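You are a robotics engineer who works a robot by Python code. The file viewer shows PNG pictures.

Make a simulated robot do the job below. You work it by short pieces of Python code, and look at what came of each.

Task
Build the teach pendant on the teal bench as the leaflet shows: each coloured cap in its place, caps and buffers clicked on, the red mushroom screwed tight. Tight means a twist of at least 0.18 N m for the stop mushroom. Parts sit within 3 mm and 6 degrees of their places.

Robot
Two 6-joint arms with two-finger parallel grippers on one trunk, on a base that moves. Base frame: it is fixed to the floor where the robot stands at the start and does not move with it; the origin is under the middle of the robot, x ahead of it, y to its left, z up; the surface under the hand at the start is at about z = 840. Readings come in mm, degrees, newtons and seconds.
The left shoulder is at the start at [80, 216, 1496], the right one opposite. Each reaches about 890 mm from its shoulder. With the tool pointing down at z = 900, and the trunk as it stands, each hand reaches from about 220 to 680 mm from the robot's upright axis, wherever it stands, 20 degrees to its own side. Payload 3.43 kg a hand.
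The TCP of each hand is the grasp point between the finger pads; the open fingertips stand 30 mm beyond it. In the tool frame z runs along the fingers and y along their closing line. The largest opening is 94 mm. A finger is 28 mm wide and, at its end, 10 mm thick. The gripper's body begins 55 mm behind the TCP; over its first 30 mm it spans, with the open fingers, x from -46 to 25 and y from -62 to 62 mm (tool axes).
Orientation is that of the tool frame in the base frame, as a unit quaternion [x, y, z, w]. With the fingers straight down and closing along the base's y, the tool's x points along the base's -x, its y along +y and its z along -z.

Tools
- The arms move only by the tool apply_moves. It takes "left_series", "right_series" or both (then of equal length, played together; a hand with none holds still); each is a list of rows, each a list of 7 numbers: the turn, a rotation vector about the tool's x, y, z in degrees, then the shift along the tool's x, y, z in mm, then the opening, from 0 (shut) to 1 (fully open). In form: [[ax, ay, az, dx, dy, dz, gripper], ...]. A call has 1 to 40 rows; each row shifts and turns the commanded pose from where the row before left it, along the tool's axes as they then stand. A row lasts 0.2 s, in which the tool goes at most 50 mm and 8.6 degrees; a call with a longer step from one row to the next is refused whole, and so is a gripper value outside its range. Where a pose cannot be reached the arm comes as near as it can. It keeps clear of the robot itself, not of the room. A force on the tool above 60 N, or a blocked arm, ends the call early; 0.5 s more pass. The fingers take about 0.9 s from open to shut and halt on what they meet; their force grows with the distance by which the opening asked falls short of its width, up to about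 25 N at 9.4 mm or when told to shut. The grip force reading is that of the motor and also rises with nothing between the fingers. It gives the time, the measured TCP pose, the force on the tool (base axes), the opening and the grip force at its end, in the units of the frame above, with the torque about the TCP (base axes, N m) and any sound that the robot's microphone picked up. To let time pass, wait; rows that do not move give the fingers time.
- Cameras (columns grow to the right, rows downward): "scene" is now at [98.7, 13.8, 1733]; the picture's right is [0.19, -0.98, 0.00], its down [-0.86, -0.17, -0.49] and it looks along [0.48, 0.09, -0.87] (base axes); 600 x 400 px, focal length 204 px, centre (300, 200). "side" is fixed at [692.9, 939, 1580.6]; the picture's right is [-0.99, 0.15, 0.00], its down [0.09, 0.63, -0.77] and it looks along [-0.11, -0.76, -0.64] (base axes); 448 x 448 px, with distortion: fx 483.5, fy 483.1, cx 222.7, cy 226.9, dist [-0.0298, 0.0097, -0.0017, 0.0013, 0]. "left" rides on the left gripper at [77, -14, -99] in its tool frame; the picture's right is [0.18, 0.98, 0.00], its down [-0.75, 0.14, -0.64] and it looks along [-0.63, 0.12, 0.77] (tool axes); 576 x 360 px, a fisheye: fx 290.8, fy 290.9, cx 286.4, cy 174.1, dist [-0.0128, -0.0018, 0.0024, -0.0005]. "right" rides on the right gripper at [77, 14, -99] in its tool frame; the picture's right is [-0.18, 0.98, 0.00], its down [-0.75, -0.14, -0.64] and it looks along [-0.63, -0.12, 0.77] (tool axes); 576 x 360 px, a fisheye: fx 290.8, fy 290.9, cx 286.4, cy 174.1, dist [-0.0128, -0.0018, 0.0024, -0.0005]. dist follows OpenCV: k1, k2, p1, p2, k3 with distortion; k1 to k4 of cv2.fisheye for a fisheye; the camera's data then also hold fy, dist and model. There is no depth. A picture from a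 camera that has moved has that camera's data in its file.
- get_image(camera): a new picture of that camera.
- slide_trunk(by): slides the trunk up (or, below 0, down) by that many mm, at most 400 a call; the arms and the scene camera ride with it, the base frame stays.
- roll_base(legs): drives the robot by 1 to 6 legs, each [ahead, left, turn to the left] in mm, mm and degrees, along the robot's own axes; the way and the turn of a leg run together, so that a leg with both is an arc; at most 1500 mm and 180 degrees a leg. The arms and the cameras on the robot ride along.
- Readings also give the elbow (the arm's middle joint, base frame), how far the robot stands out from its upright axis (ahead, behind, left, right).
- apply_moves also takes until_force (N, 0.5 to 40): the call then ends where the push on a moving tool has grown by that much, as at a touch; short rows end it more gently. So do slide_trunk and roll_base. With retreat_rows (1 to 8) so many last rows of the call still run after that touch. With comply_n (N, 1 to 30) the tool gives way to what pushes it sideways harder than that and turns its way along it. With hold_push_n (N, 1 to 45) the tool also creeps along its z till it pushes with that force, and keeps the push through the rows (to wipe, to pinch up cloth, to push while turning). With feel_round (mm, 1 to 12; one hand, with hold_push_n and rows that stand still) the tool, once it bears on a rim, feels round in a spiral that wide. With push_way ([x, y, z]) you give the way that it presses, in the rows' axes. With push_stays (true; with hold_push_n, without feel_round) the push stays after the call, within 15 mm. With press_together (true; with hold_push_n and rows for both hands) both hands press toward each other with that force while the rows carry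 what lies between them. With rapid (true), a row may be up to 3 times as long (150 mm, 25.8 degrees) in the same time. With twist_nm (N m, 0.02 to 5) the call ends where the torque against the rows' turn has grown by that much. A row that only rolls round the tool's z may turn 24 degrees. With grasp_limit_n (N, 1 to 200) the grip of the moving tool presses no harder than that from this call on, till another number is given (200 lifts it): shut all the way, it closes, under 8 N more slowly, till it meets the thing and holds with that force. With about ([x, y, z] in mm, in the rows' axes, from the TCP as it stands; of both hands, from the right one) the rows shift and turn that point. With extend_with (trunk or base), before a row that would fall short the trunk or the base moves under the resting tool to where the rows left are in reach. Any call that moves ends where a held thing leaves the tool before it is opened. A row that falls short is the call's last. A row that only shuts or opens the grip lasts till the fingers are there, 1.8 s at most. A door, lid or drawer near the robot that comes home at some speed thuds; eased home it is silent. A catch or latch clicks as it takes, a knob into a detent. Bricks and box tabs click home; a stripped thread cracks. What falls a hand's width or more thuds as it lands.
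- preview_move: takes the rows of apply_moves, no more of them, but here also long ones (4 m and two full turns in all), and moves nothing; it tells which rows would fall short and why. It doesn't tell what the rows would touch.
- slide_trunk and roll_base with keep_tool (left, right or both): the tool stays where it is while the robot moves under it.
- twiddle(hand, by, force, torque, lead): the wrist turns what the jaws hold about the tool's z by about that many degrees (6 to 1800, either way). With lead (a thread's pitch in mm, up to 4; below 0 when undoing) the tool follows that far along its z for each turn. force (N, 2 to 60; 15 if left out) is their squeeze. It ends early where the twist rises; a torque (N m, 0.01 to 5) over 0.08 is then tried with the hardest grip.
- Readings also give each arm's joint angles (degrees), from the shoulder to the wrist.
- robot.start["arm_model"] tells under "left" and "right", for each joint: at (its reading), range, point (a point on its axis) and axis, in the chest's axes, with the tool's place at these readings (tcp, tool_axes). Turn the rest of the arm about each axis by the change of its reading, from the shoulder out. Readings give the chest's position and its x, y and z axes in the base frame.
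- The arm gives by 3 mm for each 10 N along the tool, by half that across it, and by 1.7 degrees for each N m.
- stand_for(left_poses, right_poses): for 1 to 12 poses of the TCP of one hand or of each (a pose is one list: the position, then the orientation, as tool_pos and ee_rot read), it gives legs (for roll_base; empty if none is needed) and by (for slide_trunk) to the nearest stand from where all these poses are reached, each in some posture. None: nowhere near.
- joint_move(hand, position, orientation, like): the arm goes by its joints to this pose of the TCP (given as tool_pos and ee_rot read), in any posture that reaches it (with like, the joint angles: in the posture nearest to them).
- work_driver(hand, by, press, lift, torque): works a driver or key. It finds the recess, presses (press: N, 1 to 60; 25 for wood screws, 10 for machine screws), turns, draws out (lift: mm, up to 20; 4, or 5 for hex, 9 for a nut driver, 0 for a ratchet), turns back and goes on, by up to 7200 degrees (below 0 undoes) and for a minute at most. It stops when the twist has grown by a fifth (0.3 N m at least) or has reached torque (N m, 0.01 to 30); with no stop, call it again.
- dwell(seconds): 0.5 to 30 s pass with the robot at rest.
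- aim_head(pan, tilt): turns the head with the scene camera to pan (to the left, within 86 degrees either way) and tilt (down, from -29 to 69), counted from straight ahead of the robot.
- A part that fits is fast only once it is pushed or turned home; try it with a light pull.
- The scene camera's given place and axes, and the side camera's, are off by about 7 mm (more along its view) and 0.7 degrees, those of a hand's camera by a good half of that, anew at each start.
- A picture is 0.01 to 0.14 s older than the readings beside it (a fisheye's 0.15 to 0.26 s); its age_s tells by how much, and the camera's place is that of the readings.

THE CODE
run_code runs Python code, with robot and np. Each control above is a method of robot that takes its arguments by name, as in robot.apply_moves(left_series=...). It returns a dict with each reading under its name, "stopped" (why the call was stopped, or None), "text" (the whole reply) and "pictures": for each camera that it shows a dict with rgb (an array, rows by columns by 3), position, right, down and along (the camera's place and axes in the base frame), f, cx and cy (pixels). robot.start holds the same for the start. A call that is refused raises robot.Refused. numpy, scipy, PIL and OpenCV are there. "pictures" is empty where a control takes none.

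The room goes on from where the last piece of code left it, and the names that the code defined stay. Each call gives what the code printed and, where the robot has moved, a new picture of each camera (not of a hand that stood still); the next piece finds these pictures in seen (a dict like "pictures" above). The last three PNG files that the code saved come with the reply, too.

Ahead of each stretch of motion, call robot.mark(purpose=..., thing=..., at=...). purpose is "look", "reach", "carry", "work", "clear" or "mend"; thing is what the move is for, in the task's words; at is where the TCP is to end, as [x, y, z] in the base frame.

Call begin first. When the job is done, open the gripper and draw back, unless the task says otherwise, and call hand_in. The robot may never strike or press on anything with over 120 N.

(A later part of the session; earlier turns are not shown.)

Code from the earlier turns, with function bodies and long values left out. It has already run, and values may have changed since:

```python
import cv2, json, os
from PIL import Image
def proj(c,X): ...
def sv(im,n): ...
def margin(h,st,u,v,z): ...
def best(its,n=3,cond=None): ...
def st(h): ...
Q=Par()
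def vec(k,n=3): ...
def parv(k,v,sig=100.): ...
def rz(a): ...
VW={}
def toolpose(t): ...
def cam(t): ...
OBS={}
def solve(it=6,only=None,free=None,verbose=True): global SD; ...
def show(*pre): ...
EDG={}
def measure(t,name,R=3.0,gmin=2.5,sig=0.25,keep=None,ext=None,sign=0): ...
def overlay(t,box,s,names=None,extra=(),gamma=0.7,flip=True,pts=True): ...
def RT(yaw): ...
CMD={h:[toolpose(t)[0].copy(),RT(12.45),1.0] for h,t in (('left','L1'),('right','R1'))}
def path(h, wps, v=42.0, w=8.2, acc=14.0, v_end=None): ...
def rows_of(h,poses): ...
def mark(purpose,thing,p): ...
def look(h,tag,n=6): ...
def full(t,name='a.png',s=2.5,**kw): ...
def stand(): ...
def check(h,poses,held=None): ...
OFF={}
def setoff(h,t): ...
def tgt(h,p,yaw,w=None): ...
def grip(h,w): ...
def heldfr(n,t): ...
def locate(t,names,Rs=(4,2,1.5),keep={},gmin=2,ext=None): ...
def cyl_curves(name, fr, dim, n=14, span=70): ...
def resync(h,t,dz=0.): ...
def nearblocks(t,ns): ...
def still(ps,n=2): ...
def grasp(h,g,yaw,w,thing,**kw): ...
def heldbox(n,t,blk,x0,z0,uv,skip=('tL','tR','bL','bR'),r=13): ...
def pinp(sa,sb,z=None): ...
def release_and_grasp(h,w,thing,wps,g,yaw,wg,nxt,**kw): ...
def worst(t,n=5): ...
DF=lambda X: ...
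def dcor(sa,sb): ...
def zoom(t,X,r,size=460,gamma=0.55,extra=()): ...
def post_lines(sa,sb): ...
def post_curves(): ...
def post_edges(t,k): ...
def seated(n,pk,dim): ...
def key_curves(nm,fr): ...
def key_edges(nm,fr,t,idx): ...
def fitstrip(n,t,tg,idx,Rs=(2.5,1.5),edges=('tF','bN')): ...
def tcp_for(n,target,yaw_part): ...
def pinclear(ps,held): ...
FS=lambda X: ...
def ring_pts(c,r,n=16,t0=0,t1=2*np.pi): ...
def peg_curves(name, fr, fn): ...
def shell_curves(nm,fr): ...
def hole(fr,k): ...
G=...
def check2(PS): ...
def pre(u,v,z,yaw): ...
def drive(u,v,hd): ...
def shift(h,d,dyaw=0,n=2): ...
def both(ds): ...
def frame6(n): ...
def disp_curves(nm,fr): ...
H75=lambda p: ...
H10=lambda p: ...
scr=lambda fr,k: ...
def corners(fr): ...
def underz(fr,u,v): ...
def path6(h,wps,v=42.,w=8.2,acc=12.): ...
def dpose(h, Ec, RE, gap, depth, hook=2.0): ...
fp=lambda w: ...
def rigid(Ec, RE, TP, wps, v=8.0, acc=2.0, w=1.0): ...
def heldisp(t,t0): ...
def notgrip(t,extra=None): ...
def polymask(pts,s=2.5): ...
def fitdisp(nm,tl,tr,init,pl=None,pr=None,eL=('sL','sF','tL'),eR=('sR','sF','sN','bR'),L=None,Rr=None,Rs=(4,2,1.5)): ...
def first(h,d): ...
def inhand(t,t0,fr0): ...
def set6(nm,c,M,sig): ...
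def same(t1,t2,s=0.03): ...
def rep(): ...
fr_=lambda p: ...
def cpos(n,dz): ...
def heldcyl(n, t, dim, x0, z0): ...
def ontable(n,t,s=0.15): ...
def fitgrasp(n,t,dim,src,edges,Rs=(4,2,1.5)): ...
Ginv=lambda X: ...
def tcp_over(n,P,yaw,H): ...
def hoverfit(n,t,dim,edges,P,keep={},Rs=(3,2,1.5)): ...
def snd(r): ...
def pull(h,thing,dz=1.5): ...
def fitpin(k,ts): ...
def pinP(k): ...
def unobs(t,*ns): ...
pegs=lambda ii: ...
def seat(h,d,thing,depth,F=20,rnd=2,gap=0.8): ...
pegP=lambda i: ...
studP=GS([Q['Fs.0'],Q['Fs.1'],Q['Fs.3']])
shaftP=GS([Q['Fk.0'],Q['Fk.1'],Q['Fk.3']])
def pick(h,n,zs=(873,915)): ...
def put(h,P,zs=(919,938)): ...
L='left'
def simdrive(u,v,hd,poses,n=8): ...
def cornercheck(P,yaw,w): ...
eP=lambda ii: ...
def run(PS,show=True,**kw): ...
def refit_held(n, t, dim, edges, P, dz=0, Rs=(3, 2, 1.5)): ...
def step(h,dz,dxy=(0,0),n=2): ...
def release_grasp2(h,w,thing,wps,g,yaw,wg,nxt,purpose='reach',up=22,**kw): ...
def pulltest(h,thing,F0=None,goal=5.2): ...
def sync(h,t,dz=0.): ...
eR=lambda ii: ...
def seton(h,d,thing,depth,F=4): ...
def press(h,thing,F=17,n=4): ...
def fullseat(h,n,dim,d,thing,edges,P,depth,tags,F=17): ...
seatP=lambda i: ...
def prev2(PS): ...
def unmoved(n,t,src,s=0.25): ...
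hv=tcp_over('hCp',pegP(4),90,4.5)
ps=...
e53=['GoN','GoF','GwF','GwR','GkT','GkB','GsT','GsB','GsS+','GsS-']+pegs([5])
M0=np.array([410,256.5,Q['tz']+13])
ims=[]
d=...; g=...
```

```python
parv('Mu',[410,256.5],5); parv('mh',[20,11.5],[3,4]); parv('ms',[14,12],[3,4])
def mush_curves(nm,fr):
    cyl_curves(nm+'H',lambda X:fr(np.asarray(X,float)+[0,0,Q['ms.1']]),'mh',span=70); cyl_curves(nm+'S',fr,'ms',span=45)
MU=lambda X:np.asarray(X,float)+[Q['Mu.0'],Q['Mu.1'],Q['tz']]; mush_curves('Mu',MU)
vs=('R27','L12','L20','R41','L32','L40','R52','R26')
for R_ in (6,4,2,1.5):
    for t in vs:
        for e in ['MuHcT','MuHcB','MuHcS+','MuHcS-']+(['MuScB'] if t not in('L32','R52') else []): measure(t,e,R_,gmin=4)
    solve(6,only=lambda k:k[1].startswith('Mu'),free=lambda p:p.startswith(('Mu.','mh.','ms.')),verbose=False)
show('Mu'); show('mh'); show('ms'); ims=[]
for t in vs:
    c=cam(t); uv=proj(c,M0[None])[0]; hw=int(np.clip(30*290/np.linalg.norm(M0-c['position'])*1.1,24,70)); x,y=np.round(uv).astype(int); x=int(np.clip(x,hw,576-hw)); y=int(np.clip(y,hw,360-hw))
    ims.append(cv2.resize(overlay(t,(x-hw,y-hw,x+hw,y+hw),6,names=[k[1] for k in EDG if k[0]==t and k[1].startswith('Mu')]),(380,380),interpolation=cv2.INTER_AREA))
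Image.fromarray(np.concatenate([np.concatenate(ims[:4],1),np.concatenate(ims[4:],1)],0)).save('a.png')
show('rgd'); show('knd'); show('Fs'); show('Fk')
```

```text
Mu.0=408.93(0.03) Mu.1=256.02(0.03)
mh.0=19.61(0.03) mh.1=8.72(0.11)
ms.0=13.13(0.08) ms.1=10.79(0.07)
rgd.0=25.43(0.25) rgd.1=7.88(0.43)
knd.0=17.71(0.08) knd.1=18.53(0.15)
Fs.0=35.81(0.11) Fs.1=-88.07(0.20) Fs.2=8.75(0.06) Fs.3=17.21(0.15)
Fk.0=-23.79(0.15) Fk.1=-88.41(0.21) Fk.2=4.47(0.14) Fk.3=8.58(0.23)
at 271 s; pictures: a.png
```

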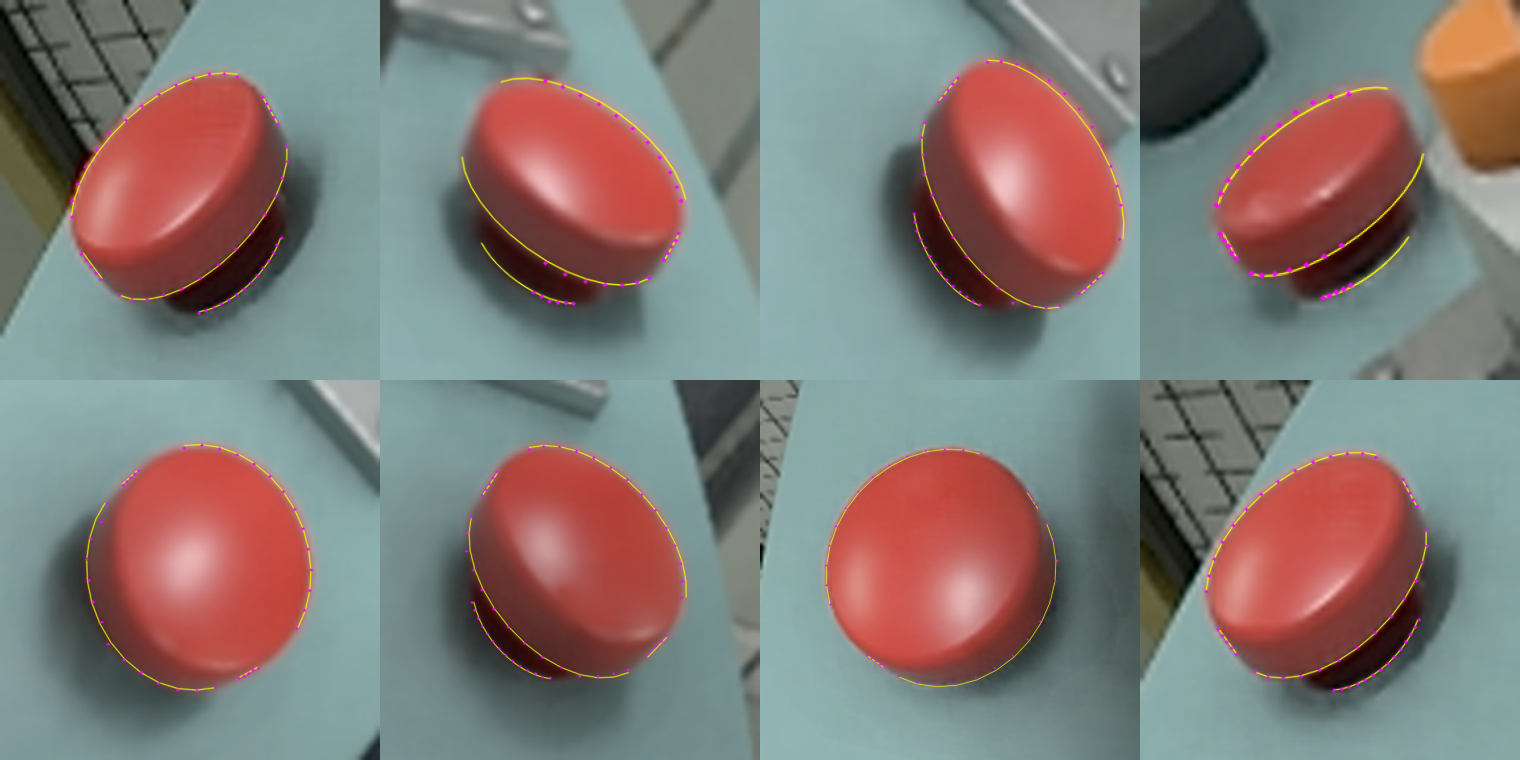

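```python
its=[pick(L,'Cy'),pick(L,'Rg'),pick(L,'Kn'),put(L,pegP(5),(917,940)),put(L,studP,(916,946)),put(L,shaftP,(918,942)),put(R_:='right',studP,(930,955))]
G0=G
G=np.meshgrid(np.arange(150,211,5.),np.arange(-135,-59,5.),np.arange(-20,11,1.),np.arange(1430,1501,10.),indexing='ij')
for c_ in (None,(G[3]==1450),(G[3]==1450)&(G[1]>=-120)): 
    b=best(its,3,c_); print(b); print([round(float(min(margin(h,b[0][0],u,v_,z) for z in zs))) for h,u,v_,zs in its])
G=G0
gM=np.array([Q['Mu.0'],Q['Mu.1'],Q['tz']+30+8.3]); print(margin('right',stand(),*gM))
resync('right','R55',1.8); p=CMD['right'][0].copy()
ps=path('right',[(p[0],p[1],p[2]+14,90,32),(p[0]-1,p[1]+30,941,90,38),(428,150,941,90,54),(412,232,925,90,56),(gM[0],gM[1],gM[2]+22,90,56),(*gM,90,56)],v=44,acc=10)
print(len(ps),check('right',ps),robot.preview_move(right_series=rows_of('right',ps))['text'][:200])
```

```text
[([210.0, -130.0, -3.0, 1440.0], 23), ([205.0, -125.0, -5.0, 1440.0], 23), ([195.0, -120.0, -7.0, 1440.0], 23)]
[24, 33, 27, 41, 23, 35, 24]
[([210.0, -125.0, -4.0, 1450.0], 22), ([190.0, -115.0, -9.0, 1450.0], 20), ([210.0, -130.0, -4.0, 1450.0], 20)]
[22, 30, 23, 39, 33, 45, 24]
[([190.0, -115.0, -9.0, 1450.0], 20), ([200.0, -120.0, -7.0, 1450.0], 20), ([205.0, -120.0, -6.0, 1450.0], 20)]
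[20, 29, 22, 56, 33, 44, 21]
26.518219586171654
11 {'leaf': 244, 'wallR': 148, 'wallF': 481, 'other': 72, 'tipz': 848, 'arm': 27} every row is in reach
at 271 s; pictures: scene, side
```

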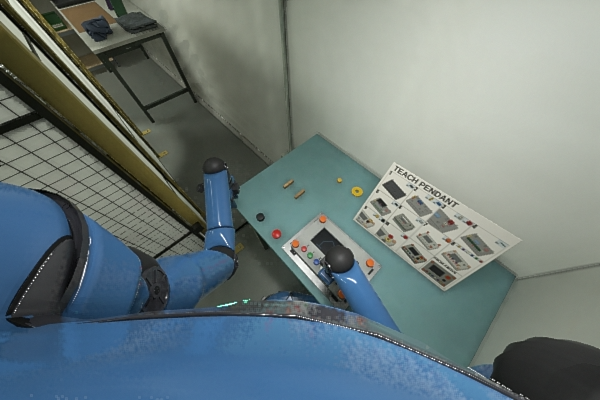

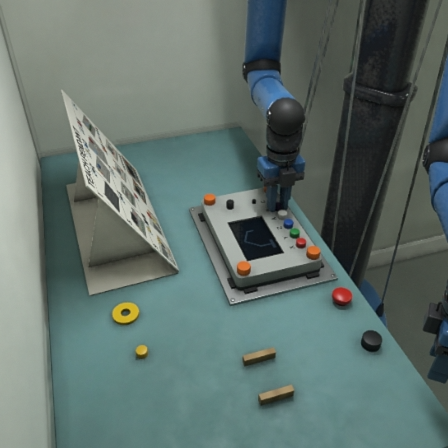

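```python
b0=np.array([*stand()[:2],0]); dh=stand()[2]+7
def eq(P,yaw): return (b0+rz(dh)@(np.asarray(P,float)-b0),RT(yaw+dh),0.4)
seqL=[eq([740,190,926],-83),eq(cpos('Cy',3),-83),eq([740,200,926],-88),eq([560,60,942],-90),eq(pegP(5)+[0,0,44],-90),eq(pegP(5)+[0,0,24],-90),eq([600,60,942],-60),eq(cpos('Rg',2),-45),eq([740,160,930],-45),eq(studP+[0,0,42],-45),eq(studP+[0,0,14],-45),eq([580,100,944],-20),eq([560,260,930],0),eq([480,360,915],10),eq(cpos('Kn',3),10),eq([480,360,925],10),eq([560,240,944],0),eq([540,80,944],-10),eq(shaftP+[0,0,44],-20),eq(shaftP+[0,0,22],-20)]
for a,b in ((0,7),(7,14),(14,20)):
    print(robot.preview_move(left_series=rows_of('left',seqL[a:b]))['text'][:400])
print(robot.preview_move(right_series=rows_of('right',[eq([500,-200,950],45),eq(studP+[0,0,50],45),eq(studP+[0,0,22],45)]))['text'][:400])
```

```text
every row is in reach
every row is in reach
every row is in reach
every row is in reach
at 271 s; pictures: scene, side
```

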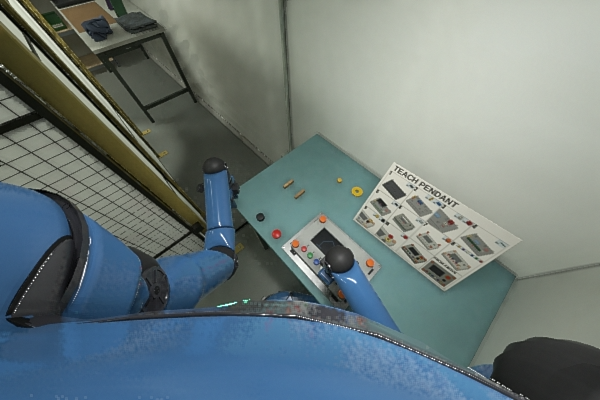

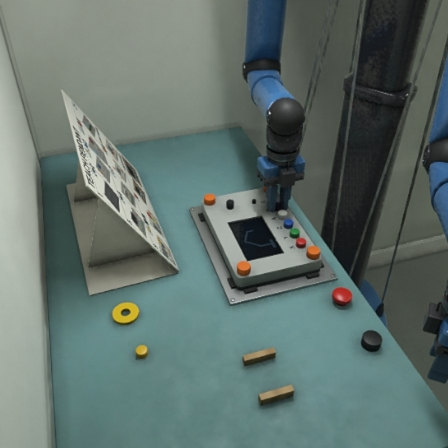

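```python
g0=CMD['right'][2]; ps0=[grip('right',31)]; CMD['right'][2]=31/94
ps=path('right',[(p[0],p[1],p[2]+14,90,32),(p[0]-1,p[1]+30,941,90,38),(428,150,941,90,52),(412,232,925,90,54),(gM[0],gM[1],gM[2]+19,90,54)],v=44,acc=10); CMD['right'][2]=g0
print(np.array([p_ for p_,R,g_ in ps]).round(0).tolist())
mark('clear','purple cap',p); r=run({'right':ps0},show=False); print(r.get('heard'))
mark('reach','red mushroom',gM); r=run({'right':still(ps)})
look('right','R56'); eM=['MuHcT','MuHcB','jigL','KncB','KncT']
locate('R56',eM,Rs=(4,2,1.5),gmin=3); worst('R56'); print(setoff('right','R56').round(2),vec('dR56',6).round(2),np.degrees(toolpose('R56')[1][:2,2]).round(2)); full('R56','a.png')
```

```text
[[442.0, -12.0, 931.0], [441.0, -0.0, 940.0], [440.0, 27.0, 941.0], [438.0, 63.0, 941.0], [434.0, 103.0, 941.0], [429.0, 142.0, 941.0], [422.0, 182.0, 939.0], [415.0, 216.0, 931.0], [411.0, 240.0, 919.0], [409.0, 251.0, 905.0], [409.0, 256.0, 897.0]]
None
stopped: None | t 275.1
right uvz [409.4 259.2 898.8] yaw 89.83 zax [-0.06  0.25] F [-0.5  0.3  0.7] T [ 0.01  0.01 -0.02] w 53.9 gf 0.1 q [-51.9, 24.9, 0.0, 65.5, 0.0, -90.1, -2.3]
{'left_mean force': [0.26, -0.35, 0.09], 'right_mean force': [0.45, 0.21, -0.14]}
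[(0.42, 'jigL'), (0.4, 'MuHcB'), (0.38, 'MuHcT'), (0.19, 'KncB')]
[ 0.74  2.97  1.85 -0.15] [ 0.16 -0.12 -0.06 -0.04 -0.    0.02] [-0.02  0.23]
at 275 s; pictures: scene, right, side, a.png
```

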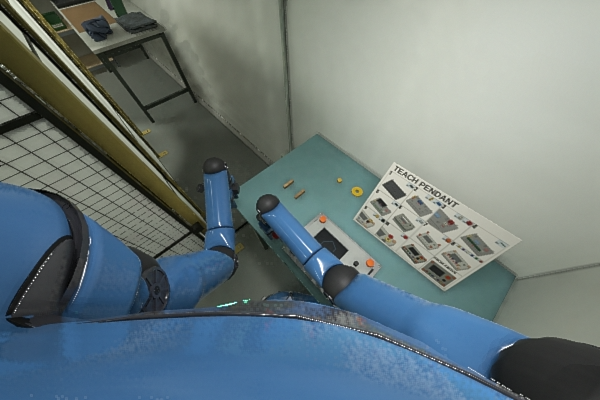

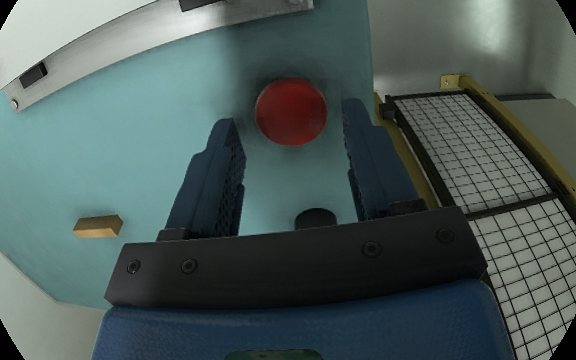

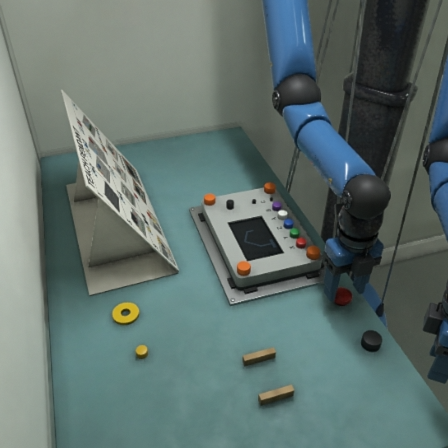

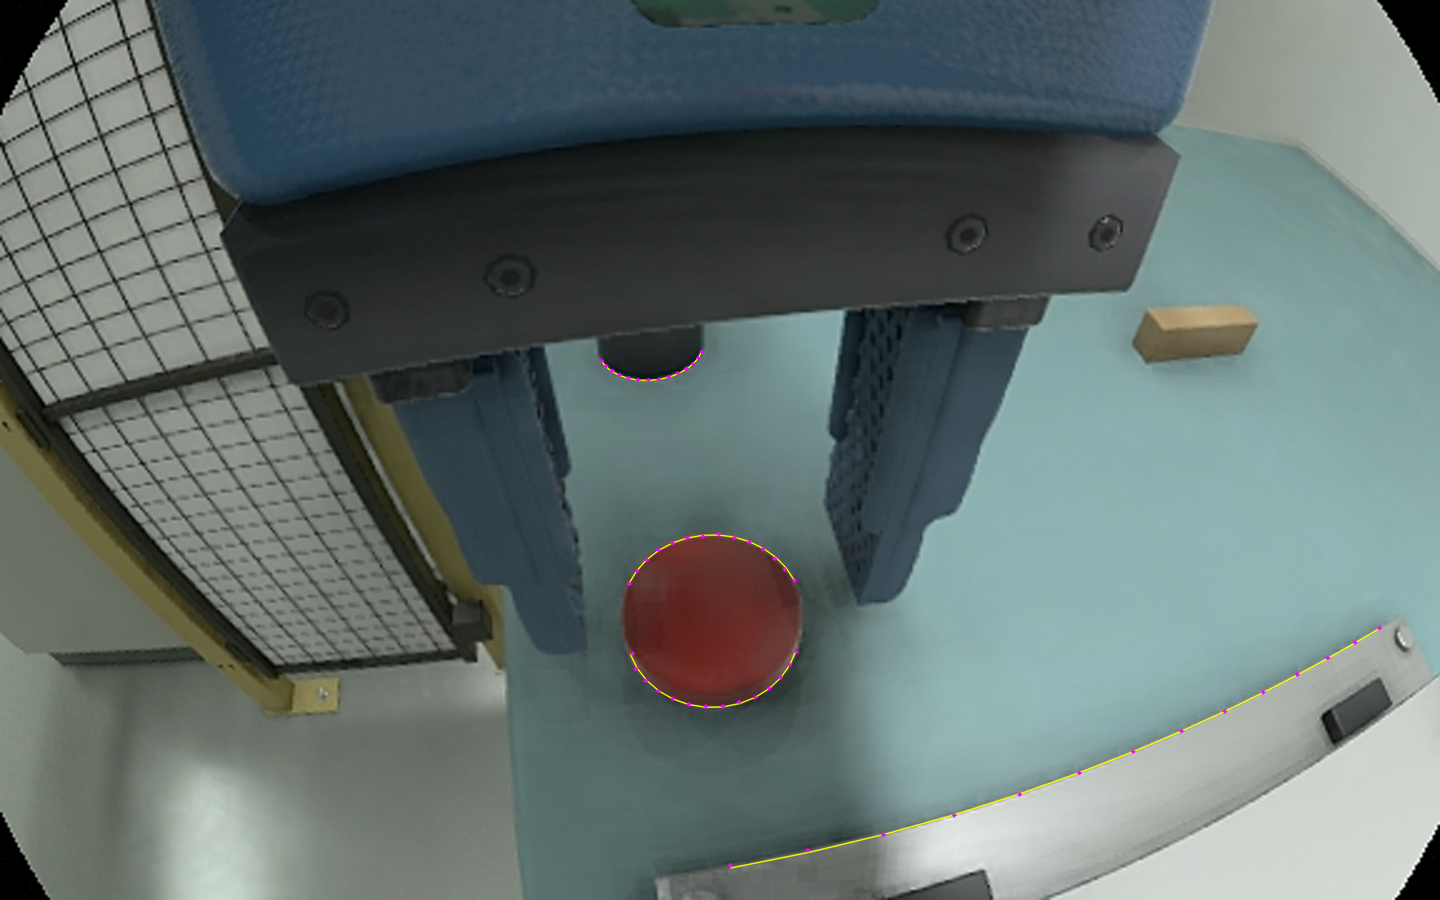

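```python
import inspect
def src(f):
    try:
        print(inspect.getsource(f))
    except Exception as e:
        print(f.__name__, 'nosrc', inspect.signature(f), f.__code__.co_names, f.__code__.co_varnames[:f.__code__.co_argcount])
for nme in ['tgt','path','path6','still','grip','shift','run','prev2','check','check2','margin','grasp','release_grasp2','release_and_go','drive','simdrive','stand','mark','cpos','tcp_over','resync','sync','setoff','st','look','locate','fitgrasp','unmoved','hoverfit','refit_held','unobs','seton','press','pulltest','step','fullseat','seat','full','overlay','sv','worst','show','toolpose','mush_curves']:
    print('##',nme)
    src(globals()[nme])
```

```text
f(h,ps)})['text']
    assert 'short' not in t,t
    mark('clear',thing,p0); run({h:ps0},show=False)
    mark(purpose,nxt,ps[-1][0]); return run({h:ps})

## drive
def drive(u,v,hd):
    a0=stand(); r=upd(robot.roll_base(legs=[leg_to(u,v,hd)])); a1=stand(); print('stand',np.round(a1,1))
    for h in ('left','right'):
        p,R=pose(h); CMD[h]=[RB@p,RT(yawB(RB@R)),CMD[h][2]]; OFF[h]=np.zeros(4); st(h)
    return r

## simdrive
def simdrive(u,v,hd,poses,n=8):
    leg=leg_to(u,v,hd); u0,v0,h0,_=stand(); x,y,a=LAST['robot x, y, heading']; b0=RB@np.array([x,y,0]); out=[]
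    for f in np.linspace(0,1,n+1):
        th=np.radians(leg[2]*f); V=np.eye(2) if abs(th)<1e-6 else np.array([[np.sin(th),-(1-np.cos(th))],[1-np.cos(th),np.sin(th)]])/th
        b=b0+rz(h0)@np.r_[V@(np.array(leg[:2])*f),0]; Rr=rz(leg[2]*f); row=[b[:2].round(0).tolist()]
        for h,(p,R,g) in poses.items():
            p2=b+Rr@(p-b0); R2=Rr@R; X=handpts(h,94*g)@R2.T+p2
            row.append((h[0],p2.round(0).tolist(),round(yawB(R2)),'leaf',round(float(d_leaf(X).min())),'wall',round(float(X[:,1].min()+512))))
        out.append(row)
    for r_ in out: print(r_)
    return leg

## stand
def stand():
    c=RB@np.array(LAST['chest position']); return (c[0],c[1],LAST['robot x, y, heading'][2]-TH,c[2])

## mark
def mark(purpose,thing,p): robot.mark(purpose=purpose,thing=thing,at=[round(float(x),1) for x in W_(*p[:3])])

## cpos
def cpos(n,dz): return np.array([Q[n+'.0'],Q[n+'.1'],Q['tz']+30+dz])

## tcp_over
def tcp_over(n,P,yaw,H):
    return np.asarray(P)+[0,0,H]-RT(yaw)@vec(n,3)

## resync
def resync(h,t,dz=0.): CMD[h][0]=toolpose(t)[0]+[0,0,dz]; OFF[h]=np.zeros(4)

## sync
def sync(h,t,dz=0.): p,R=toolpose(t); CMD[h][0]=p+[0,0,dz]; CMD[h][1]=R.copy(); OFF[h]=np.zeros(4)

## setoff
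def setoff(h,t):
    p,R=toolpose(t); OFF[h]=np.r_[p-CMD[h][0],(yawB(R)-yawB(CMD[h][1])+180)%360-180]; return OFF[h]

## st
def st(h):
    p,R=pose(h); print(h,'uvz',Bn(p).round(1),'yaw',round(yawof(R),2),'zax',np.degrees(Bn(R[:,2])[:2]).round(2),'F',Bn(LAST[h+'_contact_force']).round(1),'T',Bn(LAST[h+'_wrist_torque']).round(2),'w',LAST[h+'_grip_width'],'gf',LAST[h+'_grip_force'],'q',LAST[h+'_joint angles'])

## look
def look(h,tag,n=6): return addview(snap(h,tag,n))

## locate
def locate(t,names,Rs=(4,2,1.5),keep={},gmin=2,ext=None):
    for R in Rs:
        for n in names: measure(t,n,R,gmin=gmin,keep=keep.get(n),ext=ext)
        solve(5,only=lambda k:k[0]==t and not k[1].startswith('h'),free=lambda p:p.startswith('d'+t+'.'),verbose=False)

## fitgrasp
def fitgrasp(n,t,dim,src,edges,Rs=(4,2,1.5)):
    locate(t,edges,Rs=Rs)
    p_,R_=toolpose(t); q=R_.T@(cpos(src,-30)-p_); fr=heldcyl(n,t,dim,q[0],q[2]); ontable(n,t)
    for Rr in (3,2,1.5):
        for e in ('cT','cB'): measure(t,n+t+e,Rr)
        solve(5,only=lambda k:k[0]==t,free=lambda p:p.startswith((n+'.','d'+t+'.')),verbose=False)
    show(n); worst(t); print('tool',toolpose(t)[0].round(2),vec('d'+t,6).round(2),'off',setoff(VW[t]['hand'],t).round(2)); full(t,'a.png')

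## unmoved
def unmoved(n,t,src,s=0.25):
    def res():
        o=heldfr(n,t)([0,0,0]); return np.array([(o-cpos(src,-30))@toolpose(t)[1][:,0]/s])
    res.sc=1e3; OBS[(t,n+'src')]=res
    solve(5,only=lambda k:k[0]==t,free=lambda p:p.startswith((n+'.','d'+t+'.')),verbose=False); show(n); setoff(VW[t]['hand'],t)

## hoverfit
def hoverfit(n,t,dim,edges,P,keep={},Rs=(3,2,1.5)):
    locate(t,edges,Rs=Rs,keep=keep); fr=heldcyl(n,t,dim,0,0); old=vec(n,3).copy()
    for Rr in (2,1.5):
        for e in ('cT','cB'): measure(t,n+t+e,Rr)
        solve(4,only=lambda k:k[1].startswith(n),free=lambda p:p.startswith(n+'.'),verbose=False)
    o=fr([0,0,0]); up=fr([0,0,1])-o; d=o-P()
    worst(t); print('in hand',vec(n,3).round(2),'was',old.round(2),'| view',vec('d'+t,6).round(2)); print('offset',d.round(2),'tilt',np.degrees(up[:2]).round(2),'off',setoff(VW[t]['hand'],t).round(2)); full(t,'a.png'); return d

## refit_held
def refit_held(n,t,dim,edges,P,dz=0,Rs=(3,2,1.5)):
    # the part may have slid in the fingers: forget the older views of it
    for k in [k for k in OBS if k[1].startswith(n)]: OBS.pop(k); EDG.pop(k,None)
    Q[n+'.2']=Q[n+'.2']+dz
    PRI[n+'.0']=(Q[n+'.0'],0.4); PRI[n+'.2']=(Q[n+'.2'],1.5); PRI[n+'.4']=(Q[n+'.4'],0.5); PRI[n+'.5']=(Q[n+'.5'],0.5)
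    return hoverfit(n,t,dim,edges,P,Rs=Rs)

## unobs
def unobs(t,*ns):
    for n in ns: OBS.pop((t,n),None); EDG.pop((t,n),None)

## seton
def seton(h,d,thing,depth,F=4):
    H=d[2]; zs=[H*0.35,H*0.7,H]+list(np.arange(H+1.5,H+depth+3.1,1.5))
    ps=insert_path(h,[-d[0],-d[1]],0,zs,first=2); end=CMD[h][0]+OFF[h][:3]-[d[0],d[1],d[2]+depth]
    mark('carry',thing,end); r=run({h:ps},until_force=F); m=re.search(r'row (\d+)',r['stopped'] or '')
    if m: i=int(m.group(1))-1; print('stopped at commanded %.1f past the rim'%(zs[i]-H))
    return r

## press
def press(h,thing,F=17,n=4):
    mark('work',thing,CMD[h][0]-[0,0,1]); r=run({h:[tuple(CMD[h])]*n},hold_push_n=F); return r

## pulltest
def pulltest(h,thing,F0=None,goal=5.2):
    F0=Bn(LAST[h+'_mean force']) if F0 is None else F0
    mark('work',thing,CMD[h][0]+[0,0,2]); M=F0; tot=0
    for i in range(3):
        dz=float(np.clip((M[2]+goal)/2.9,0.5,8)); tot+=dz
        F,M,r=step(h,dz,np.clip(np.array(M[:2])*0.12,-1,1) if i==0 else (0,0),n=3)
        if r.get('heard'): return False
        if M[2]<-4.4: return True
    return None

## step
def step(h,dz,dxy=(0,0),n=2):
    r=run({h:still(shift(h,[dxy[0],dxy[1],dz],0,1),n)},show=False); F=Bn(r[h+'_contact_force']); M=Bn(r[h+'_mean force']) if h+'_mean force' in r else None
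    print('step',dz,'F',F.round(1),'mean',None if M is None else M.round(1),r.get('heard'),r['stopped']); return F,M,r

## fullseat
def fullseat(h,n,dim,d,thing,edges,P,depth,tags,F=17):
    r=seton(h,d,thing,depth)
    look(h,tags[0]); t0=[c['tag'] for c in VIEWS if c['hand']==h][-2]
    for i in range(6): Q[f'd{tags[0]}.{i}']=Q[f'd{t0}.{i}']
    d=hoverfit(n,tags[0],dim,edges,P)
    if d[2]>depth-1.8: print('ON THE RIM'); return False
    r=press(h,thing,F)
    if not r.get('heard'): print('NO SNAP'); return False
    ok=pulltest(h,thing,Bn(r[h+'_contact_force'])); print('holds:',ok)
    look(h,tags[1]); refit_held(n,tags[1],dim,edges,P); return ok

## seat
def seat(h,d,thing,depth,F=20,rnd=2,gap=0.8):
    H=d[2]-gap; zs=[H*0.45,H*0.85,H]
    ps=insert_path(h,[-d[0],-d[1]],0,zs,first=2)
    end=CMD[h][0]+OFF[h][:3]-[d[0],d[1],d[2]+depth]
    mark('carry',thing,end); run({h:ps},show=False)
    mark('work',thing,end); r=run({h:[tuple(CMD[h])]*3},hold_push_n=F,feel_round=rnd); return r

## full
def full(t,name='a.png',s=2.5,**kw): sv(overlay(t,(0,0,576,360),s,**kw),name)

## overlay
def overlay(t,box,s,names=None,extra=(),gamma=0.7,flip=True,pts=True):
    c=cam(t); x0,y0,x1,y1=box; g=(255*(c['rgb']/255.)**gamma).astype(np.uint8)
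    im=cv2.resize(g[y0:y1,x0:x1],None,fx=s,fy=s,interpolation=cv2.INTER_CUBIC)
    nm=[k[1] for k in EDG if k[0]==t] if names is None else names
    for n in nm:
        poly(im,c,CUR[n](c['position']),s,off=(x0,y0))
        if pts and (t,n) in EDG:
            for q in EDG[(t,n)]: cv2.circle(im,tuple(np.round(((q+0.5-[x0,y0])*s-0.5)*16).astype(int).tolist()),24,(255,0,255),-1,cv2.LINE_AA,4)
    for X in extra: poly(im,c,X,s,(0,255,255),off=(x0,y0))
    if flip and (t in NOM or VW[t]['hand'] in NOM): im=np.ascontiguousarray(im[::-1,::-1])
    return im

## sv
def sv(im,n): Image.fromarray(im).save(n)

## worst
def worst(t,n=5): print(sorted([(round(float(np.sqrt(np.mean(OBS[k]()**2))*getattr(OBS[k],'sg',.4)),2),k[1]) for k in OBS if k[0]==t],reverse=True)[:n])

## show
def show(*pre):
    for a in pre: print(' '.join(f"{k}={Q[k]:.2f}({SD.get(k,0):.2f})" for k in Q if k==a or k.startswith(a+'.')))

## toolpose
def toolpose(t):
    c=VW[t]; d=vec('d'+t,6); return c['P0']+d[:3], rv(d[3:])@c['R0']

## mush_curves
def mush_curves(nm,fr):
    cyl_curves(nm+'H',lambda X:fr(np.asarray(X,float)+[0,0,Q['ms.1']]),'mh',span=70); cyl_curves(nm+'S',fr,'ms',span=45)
at 275 s; pictures: none, as the robot has not moved
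```

```python
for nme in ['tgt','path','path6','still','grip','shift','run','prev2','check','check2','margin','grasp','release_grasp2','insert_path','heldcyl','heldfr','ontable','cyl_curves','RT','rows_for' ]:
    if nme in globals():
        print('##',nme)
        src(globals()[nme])
print(CMD,OFF)
st('left');st('right')
```

```text
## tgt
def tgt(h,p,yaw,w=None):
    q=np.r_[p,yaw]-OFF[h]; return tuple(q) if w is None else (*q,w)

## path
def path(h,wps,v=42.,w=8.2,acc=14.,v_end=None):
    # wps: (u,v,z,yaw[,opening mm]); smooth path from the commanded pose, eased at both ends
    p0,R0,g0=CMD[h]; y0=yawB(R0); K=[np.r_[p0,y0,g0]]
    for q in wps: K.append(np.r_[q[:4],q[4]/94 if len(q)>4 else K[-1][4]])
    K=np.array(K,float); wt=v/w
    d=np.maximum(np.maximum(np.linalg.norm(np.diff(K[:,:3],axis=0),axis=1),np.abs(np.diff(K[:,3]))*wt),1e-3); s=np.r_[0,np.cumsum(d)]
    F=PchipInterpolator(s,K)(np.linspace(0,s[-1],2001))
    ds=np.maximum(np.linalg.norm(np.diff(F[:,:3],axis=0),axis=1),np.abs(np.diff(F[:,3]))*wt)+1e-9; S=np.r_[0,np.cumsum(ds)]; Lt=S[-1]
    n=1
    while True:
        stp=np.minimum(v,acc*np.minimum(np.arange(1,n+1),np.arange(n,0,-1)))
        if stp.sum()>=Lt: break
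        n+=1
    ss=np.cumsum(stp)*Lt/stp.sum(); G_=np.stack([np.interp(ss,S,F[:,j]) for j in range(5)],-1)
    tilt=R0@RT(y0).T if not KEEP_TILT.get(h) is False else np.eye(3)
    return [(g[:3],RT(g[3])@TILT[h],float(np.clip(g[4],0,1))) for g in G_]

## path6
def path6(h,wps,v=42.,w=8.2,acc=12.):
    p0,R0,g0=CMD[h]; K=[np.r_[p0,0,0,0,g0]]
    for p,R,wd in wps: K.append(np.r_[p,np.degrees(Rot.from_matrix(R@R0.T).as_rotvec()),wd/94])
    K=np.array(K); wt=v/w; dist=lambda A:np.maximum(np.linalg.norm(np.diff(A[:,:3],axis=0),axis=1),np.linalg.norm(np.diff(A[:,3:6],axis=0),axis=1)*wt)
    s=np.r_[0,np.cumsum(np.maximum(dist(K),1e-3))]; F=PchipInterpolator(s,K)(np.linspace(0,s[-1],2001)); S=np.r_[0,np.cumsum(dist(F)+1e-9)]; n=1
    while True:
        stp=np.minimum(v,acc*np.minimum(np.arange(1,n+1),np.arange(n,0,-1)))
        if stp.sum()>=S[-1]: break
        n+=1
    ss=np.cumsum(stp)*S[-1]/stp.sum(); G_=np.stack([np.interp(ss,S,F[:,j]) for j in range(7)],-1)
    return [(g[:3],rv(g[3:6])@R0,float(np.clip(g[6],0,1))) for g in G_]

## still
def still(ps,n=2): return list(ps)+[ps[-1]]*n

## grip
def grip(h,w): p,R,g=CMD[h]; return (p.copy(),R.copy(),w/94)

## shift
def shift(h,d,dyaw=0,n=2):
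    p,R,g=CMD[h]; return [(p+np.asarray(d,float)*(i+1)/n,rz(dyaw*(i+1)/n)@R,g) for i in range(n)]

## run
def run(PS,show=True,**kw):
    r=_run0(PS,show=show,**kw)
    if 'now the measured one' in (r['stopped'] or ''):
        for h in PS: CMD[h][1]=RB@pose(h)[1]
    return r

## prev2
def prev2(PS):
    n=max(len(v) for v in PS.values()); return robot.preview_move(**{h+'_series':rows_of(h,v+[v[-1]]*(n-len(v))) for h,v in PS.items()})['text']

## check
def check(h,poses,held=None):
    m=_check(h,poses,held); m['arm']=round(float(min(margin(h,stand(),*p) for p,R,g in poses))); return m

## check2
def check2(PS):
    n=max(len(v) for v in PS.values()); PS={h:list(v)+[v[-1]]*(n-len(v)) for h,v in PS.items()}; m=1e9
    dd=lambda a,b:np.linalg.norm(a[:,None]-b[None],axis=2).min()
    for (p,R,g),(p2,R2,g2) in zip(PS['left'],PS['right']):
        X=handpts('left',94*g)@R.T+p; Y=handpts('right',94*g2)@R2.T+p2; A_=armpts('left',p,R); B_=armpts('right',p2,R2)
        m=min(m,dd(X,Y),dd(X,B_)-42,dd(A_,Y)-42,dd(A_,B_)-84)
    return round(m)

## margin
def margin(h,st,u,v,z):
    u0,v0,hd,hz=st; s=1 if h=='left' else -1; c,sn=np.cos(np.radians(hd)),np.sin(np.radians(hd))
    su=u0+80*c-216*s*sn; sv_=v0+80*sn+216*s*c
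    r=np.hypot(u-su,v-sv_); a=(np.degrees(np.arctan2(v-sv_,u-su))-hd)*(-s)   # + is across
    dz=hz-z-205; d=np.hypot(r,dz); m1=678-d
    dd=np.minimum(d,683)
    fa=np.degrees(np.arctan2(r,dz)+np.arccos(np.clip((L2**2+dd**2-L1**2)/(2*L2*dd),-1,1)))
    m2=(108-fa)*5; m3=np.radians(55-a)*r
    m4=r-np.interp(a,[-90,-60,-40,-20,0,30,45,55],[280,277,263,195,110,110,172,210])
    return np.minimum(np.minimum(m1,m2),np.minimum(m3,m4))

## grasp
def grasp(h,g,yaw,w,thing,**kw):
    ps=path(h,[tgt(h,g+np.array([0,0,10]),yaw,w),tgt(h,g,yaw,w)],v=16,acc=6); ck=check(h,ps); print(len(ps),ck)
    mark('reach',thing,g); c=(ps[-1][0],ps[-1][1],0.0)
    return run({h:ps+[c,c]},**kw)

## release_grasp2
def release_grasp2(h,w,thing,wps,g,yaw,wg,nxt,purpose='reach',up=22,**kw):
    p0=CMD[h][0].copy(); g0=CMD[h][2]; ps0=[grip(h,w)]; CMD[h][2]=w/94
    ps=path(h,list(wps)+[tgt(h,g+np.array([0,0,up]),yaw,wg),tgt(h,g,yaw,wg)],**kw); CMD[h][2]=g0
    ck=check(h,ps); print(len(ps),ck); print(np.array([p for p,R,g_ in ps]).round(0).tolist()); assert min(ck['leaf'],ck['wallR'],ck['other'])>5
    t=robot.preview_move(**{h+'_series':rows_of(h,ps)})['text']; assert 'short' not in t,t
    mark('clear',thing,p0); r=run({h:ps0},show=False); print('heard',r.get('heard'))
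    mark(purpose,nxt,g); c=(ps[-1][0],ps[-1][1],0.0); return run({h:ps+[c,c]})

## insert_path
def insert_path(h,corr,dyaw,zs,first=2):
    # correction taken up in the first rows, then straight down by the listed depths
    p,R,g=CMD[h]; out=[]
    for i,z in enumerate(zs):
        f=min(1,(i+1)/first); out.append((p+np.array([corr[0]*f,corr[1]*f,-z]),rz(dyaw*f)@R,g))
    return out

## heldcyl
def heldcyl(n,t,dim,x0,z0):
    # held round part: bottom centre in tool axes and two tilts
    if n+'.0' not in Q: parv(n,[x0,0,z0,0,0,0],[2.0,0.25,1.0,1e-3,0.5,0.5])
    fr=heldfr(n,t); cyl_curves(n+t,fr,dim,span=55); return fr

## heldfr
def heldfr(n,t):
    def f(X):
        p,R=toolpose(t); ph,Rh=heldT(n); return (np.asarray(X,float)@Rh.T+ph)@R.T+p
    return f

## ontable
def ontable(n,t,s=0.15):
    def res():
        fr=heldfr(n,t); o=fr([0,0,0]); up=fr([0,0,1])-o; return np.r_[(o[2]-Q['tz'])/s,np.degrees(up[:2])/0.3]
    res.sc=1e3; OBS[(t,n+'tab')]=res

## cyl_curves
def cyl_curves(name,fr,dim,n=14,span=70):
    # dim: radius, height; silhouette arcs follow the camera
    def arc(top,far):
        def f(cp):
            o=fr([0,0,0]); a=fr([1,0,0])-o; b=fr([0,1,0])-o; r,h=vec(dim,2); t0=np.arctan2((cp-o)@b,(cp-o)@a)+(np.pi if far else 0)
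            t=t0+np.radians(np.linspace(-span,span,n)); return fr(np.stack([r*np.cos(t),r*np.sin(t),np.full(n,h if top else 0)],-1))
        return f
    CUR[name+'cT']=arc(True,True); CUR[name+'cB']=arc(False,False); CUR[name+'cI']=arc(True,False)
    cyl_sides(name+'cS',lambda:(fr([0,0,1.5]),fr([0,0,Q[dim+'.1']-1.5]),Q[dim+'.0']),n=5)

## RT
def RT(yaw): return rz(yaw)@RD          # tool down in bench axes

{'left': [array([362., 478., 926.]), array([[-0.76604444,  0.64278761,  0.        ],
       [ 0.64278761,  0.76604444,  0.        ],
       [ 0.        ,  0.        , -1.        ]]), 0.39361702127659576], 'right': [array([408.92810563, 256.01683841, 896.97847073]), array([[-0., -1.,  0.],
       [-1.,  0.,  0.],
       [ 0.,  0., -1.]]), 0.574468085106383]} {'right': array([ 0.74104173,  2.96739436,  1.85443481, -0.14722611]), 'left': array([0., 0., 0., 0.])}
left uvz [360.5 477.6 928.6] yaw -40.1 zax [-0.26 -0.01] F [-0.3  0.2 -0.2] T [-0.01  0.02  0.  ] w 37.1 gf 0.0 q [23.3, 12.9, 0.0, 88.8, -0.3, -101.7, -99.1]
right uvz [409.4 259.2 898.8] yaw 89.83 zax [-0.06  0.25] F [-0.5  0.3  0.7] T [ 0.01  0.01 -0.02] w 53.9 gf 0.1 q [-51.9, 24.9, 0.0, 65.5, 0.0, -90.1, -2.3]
at 275 s; pictures: none, as the robot has not moved
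```

```python
print(gM, vec('Mu',2) if 'Mu.0' in Q else None, vec('mh',2),vec('ms',2))
r=grasp('right',gM,90,54,'red mushroom')
look('right','R57'); st('right')
print([k for k in EDG if k[0]=='R56'])
full('R56','b.png')
sv(overlay('R57',(0,0,576,360),2.5,names=[]),'a.png')
```

```text
[408.92810563 256.01683841 877.97847073] [408.92810563 256.01683841] [19.60986028  8.7180635 ] [13.12945613 10.78921381]
3 {'leaf': 292, 'wallR': 407, 'wallF': 515, 'other': 73, 'tipz': 846, 'arm': 26}
stopped: None | t 277.4
right uvz [408.8 255.8 877.4] yaw 89.83 zax [-0.06  0.25] F [-0.6 -0.7  0.1] T [ 0.01 -0.01 -0.03] w 38.5 gf 24.9 q [-52.0, 24.8, 0.0, 61.9, 0.0, -86.4, -2.2]
{'left_mean force': [-0.06, -0.11, 0.02], 'right_mean force': [0.12, -0.05, 0.76]}
right uvz [408.8 255.8 877.4] yaw 89.83 zax [-0.06  0.25] F [-0.6 -0.7  0.1] T [ 0.01 -0.01 -0.03] w 38.5 gf 24.9 q [-52.0, 24.8, 0.0, 61.9, 0.0, -86.4, -2.2]
[('R56', 'MuHcT'), ('R56', 'MuHcB'), ('R56', 'jigL'), ('R56', 'KncB')]
at 277 s; pictures: scene, right, side, b.png, a.png
```

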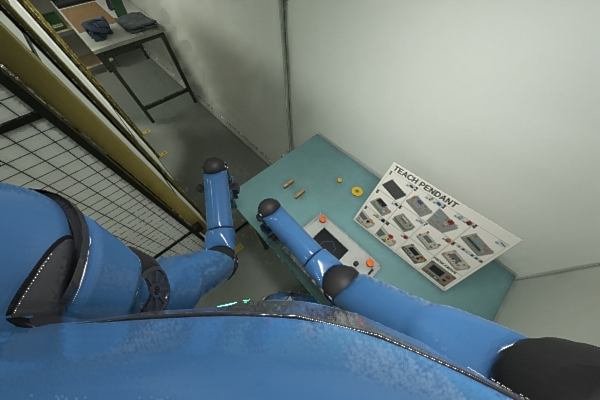

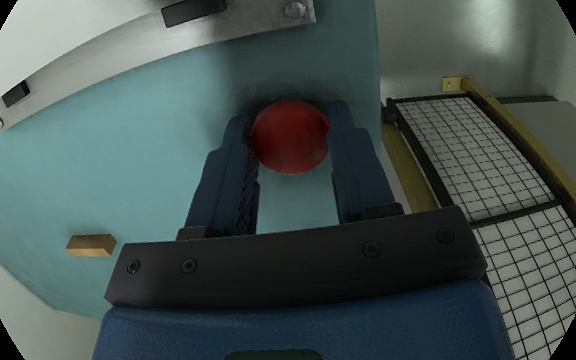

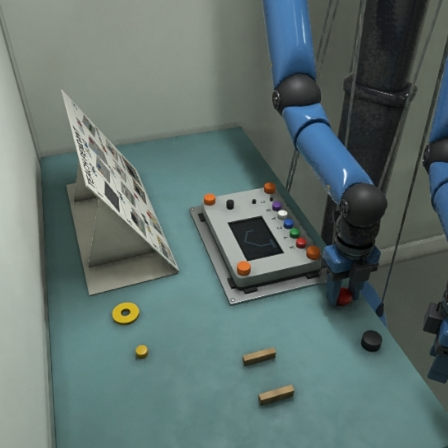

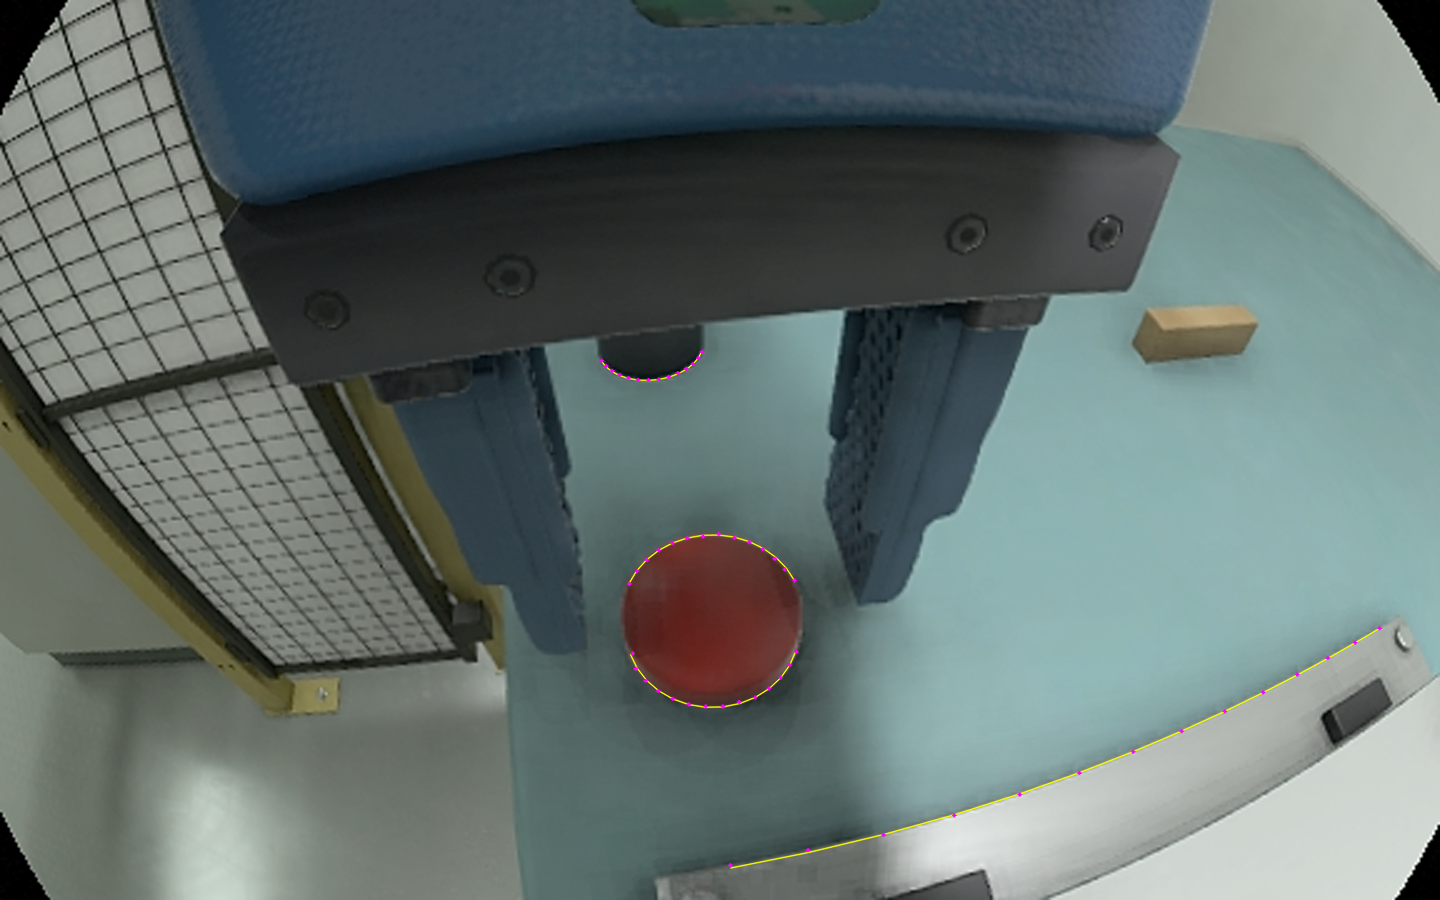

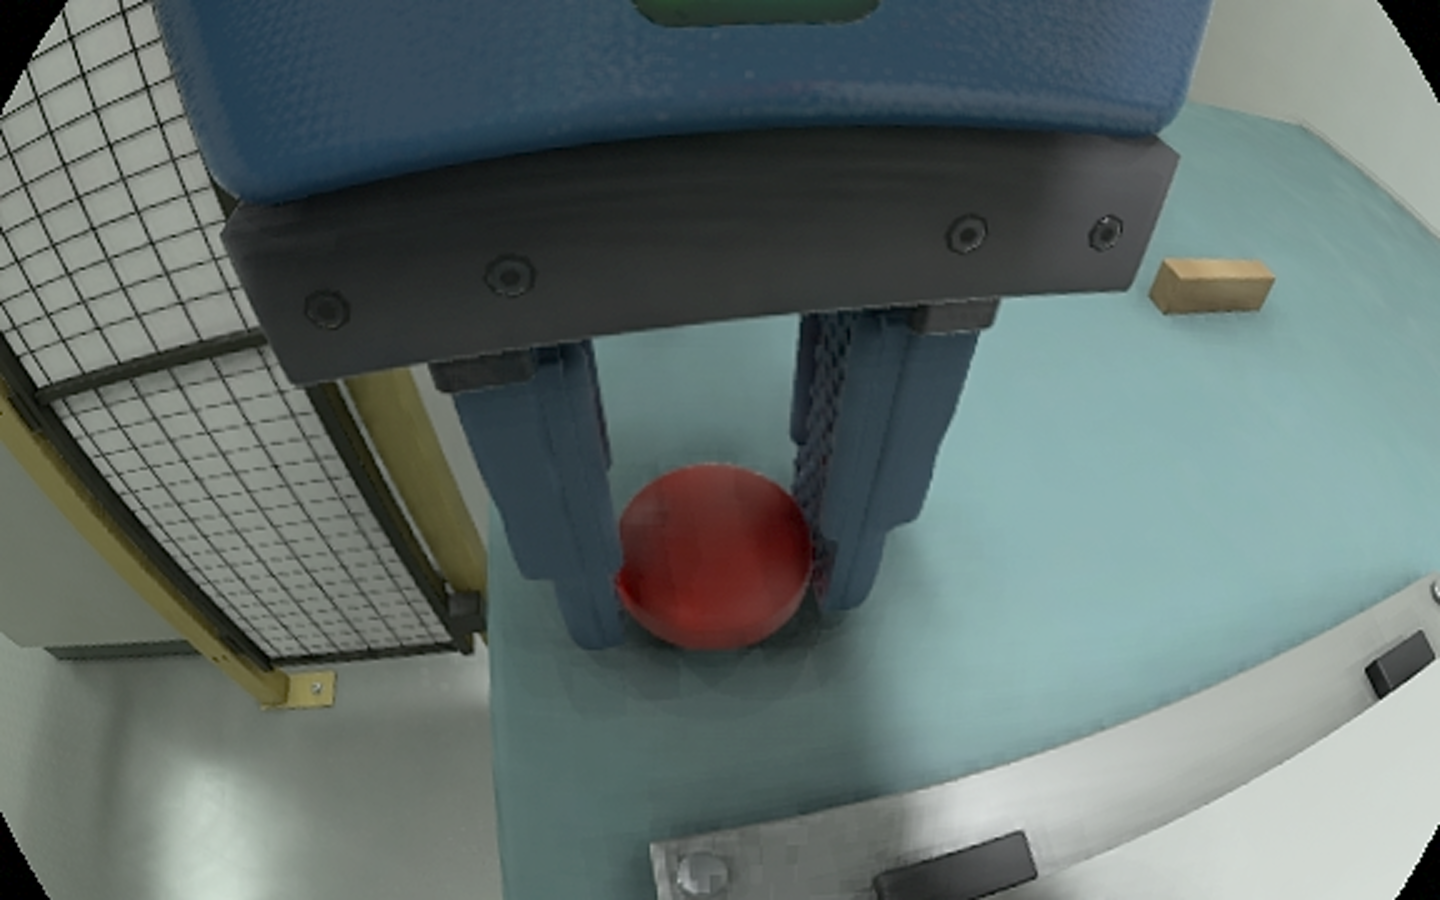

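```python
t='R57'
for i in range(6): Q[f'd{t}.{i}']=Q[f'dR56.{i}']
locate(t,['jigL'],Rs=(3,2))
p_,R_=toolpose(t); q=R_.T@(cpos('Mu',-30)-p_); print(q)
def heldmush(n,t,x0=0,z0=0):
    if n+'.0' not in Q: parv(n,[x0,0,z0,0,0,0],[2.0,0.25,1.0,1e-3,0.5,0.5])
    fr=heldfr(n,t); mush_curves(n+t,fr); return fr
fr=heldmush('Hm',t,q[0],q[2]); ontable('Hm',t)
for Rr in (3,2,1.5):
    for e in ('HcT','HcB'): measure(t,'Hm'+t+e,Rr)
    solve(5,only=lambda k:k[0]==t,free=lambda p:p.startswith(('Hm.','d'+t+'.')),verbose=False)
show('Hm'); worst(t); print('tool',toolpose(t)[0].round(2),vec('d'+t,6).round(2),'off',setoff('right',t).round(2)); print(fr([0,0,0]),cpos('Mu',-30))
sv(overlay(t,(220,70,360,200),8),'a.png')
```

```text
[-0.40378429 -0.02220008 37.5925758 ]
Hm.0=-0.58(0.23) Hm.1=-0.18(0.11) Hm.2=38.60(0.33) Hm.3=0.00(0.00) Hm.4=0.03(0.25) Hm.5=0.32(0.25)
[(0.41, 'jigL'), (0.39, 'HmR57HcB'), (0.22, 'HmR57HcT'), (0.07, 'Hmtab')]
tool [408.93 255.24 878.25] [ 0.04 -0.65  0.89  0.   -0.   -0.  ] off [ 0.74  2.19  2.12 -0.3 ]
[409.0857701  256.01432357 839.65033548] [408.92810563 256.01683841 839.67847073]
at 277 s; pictures: a.png
```

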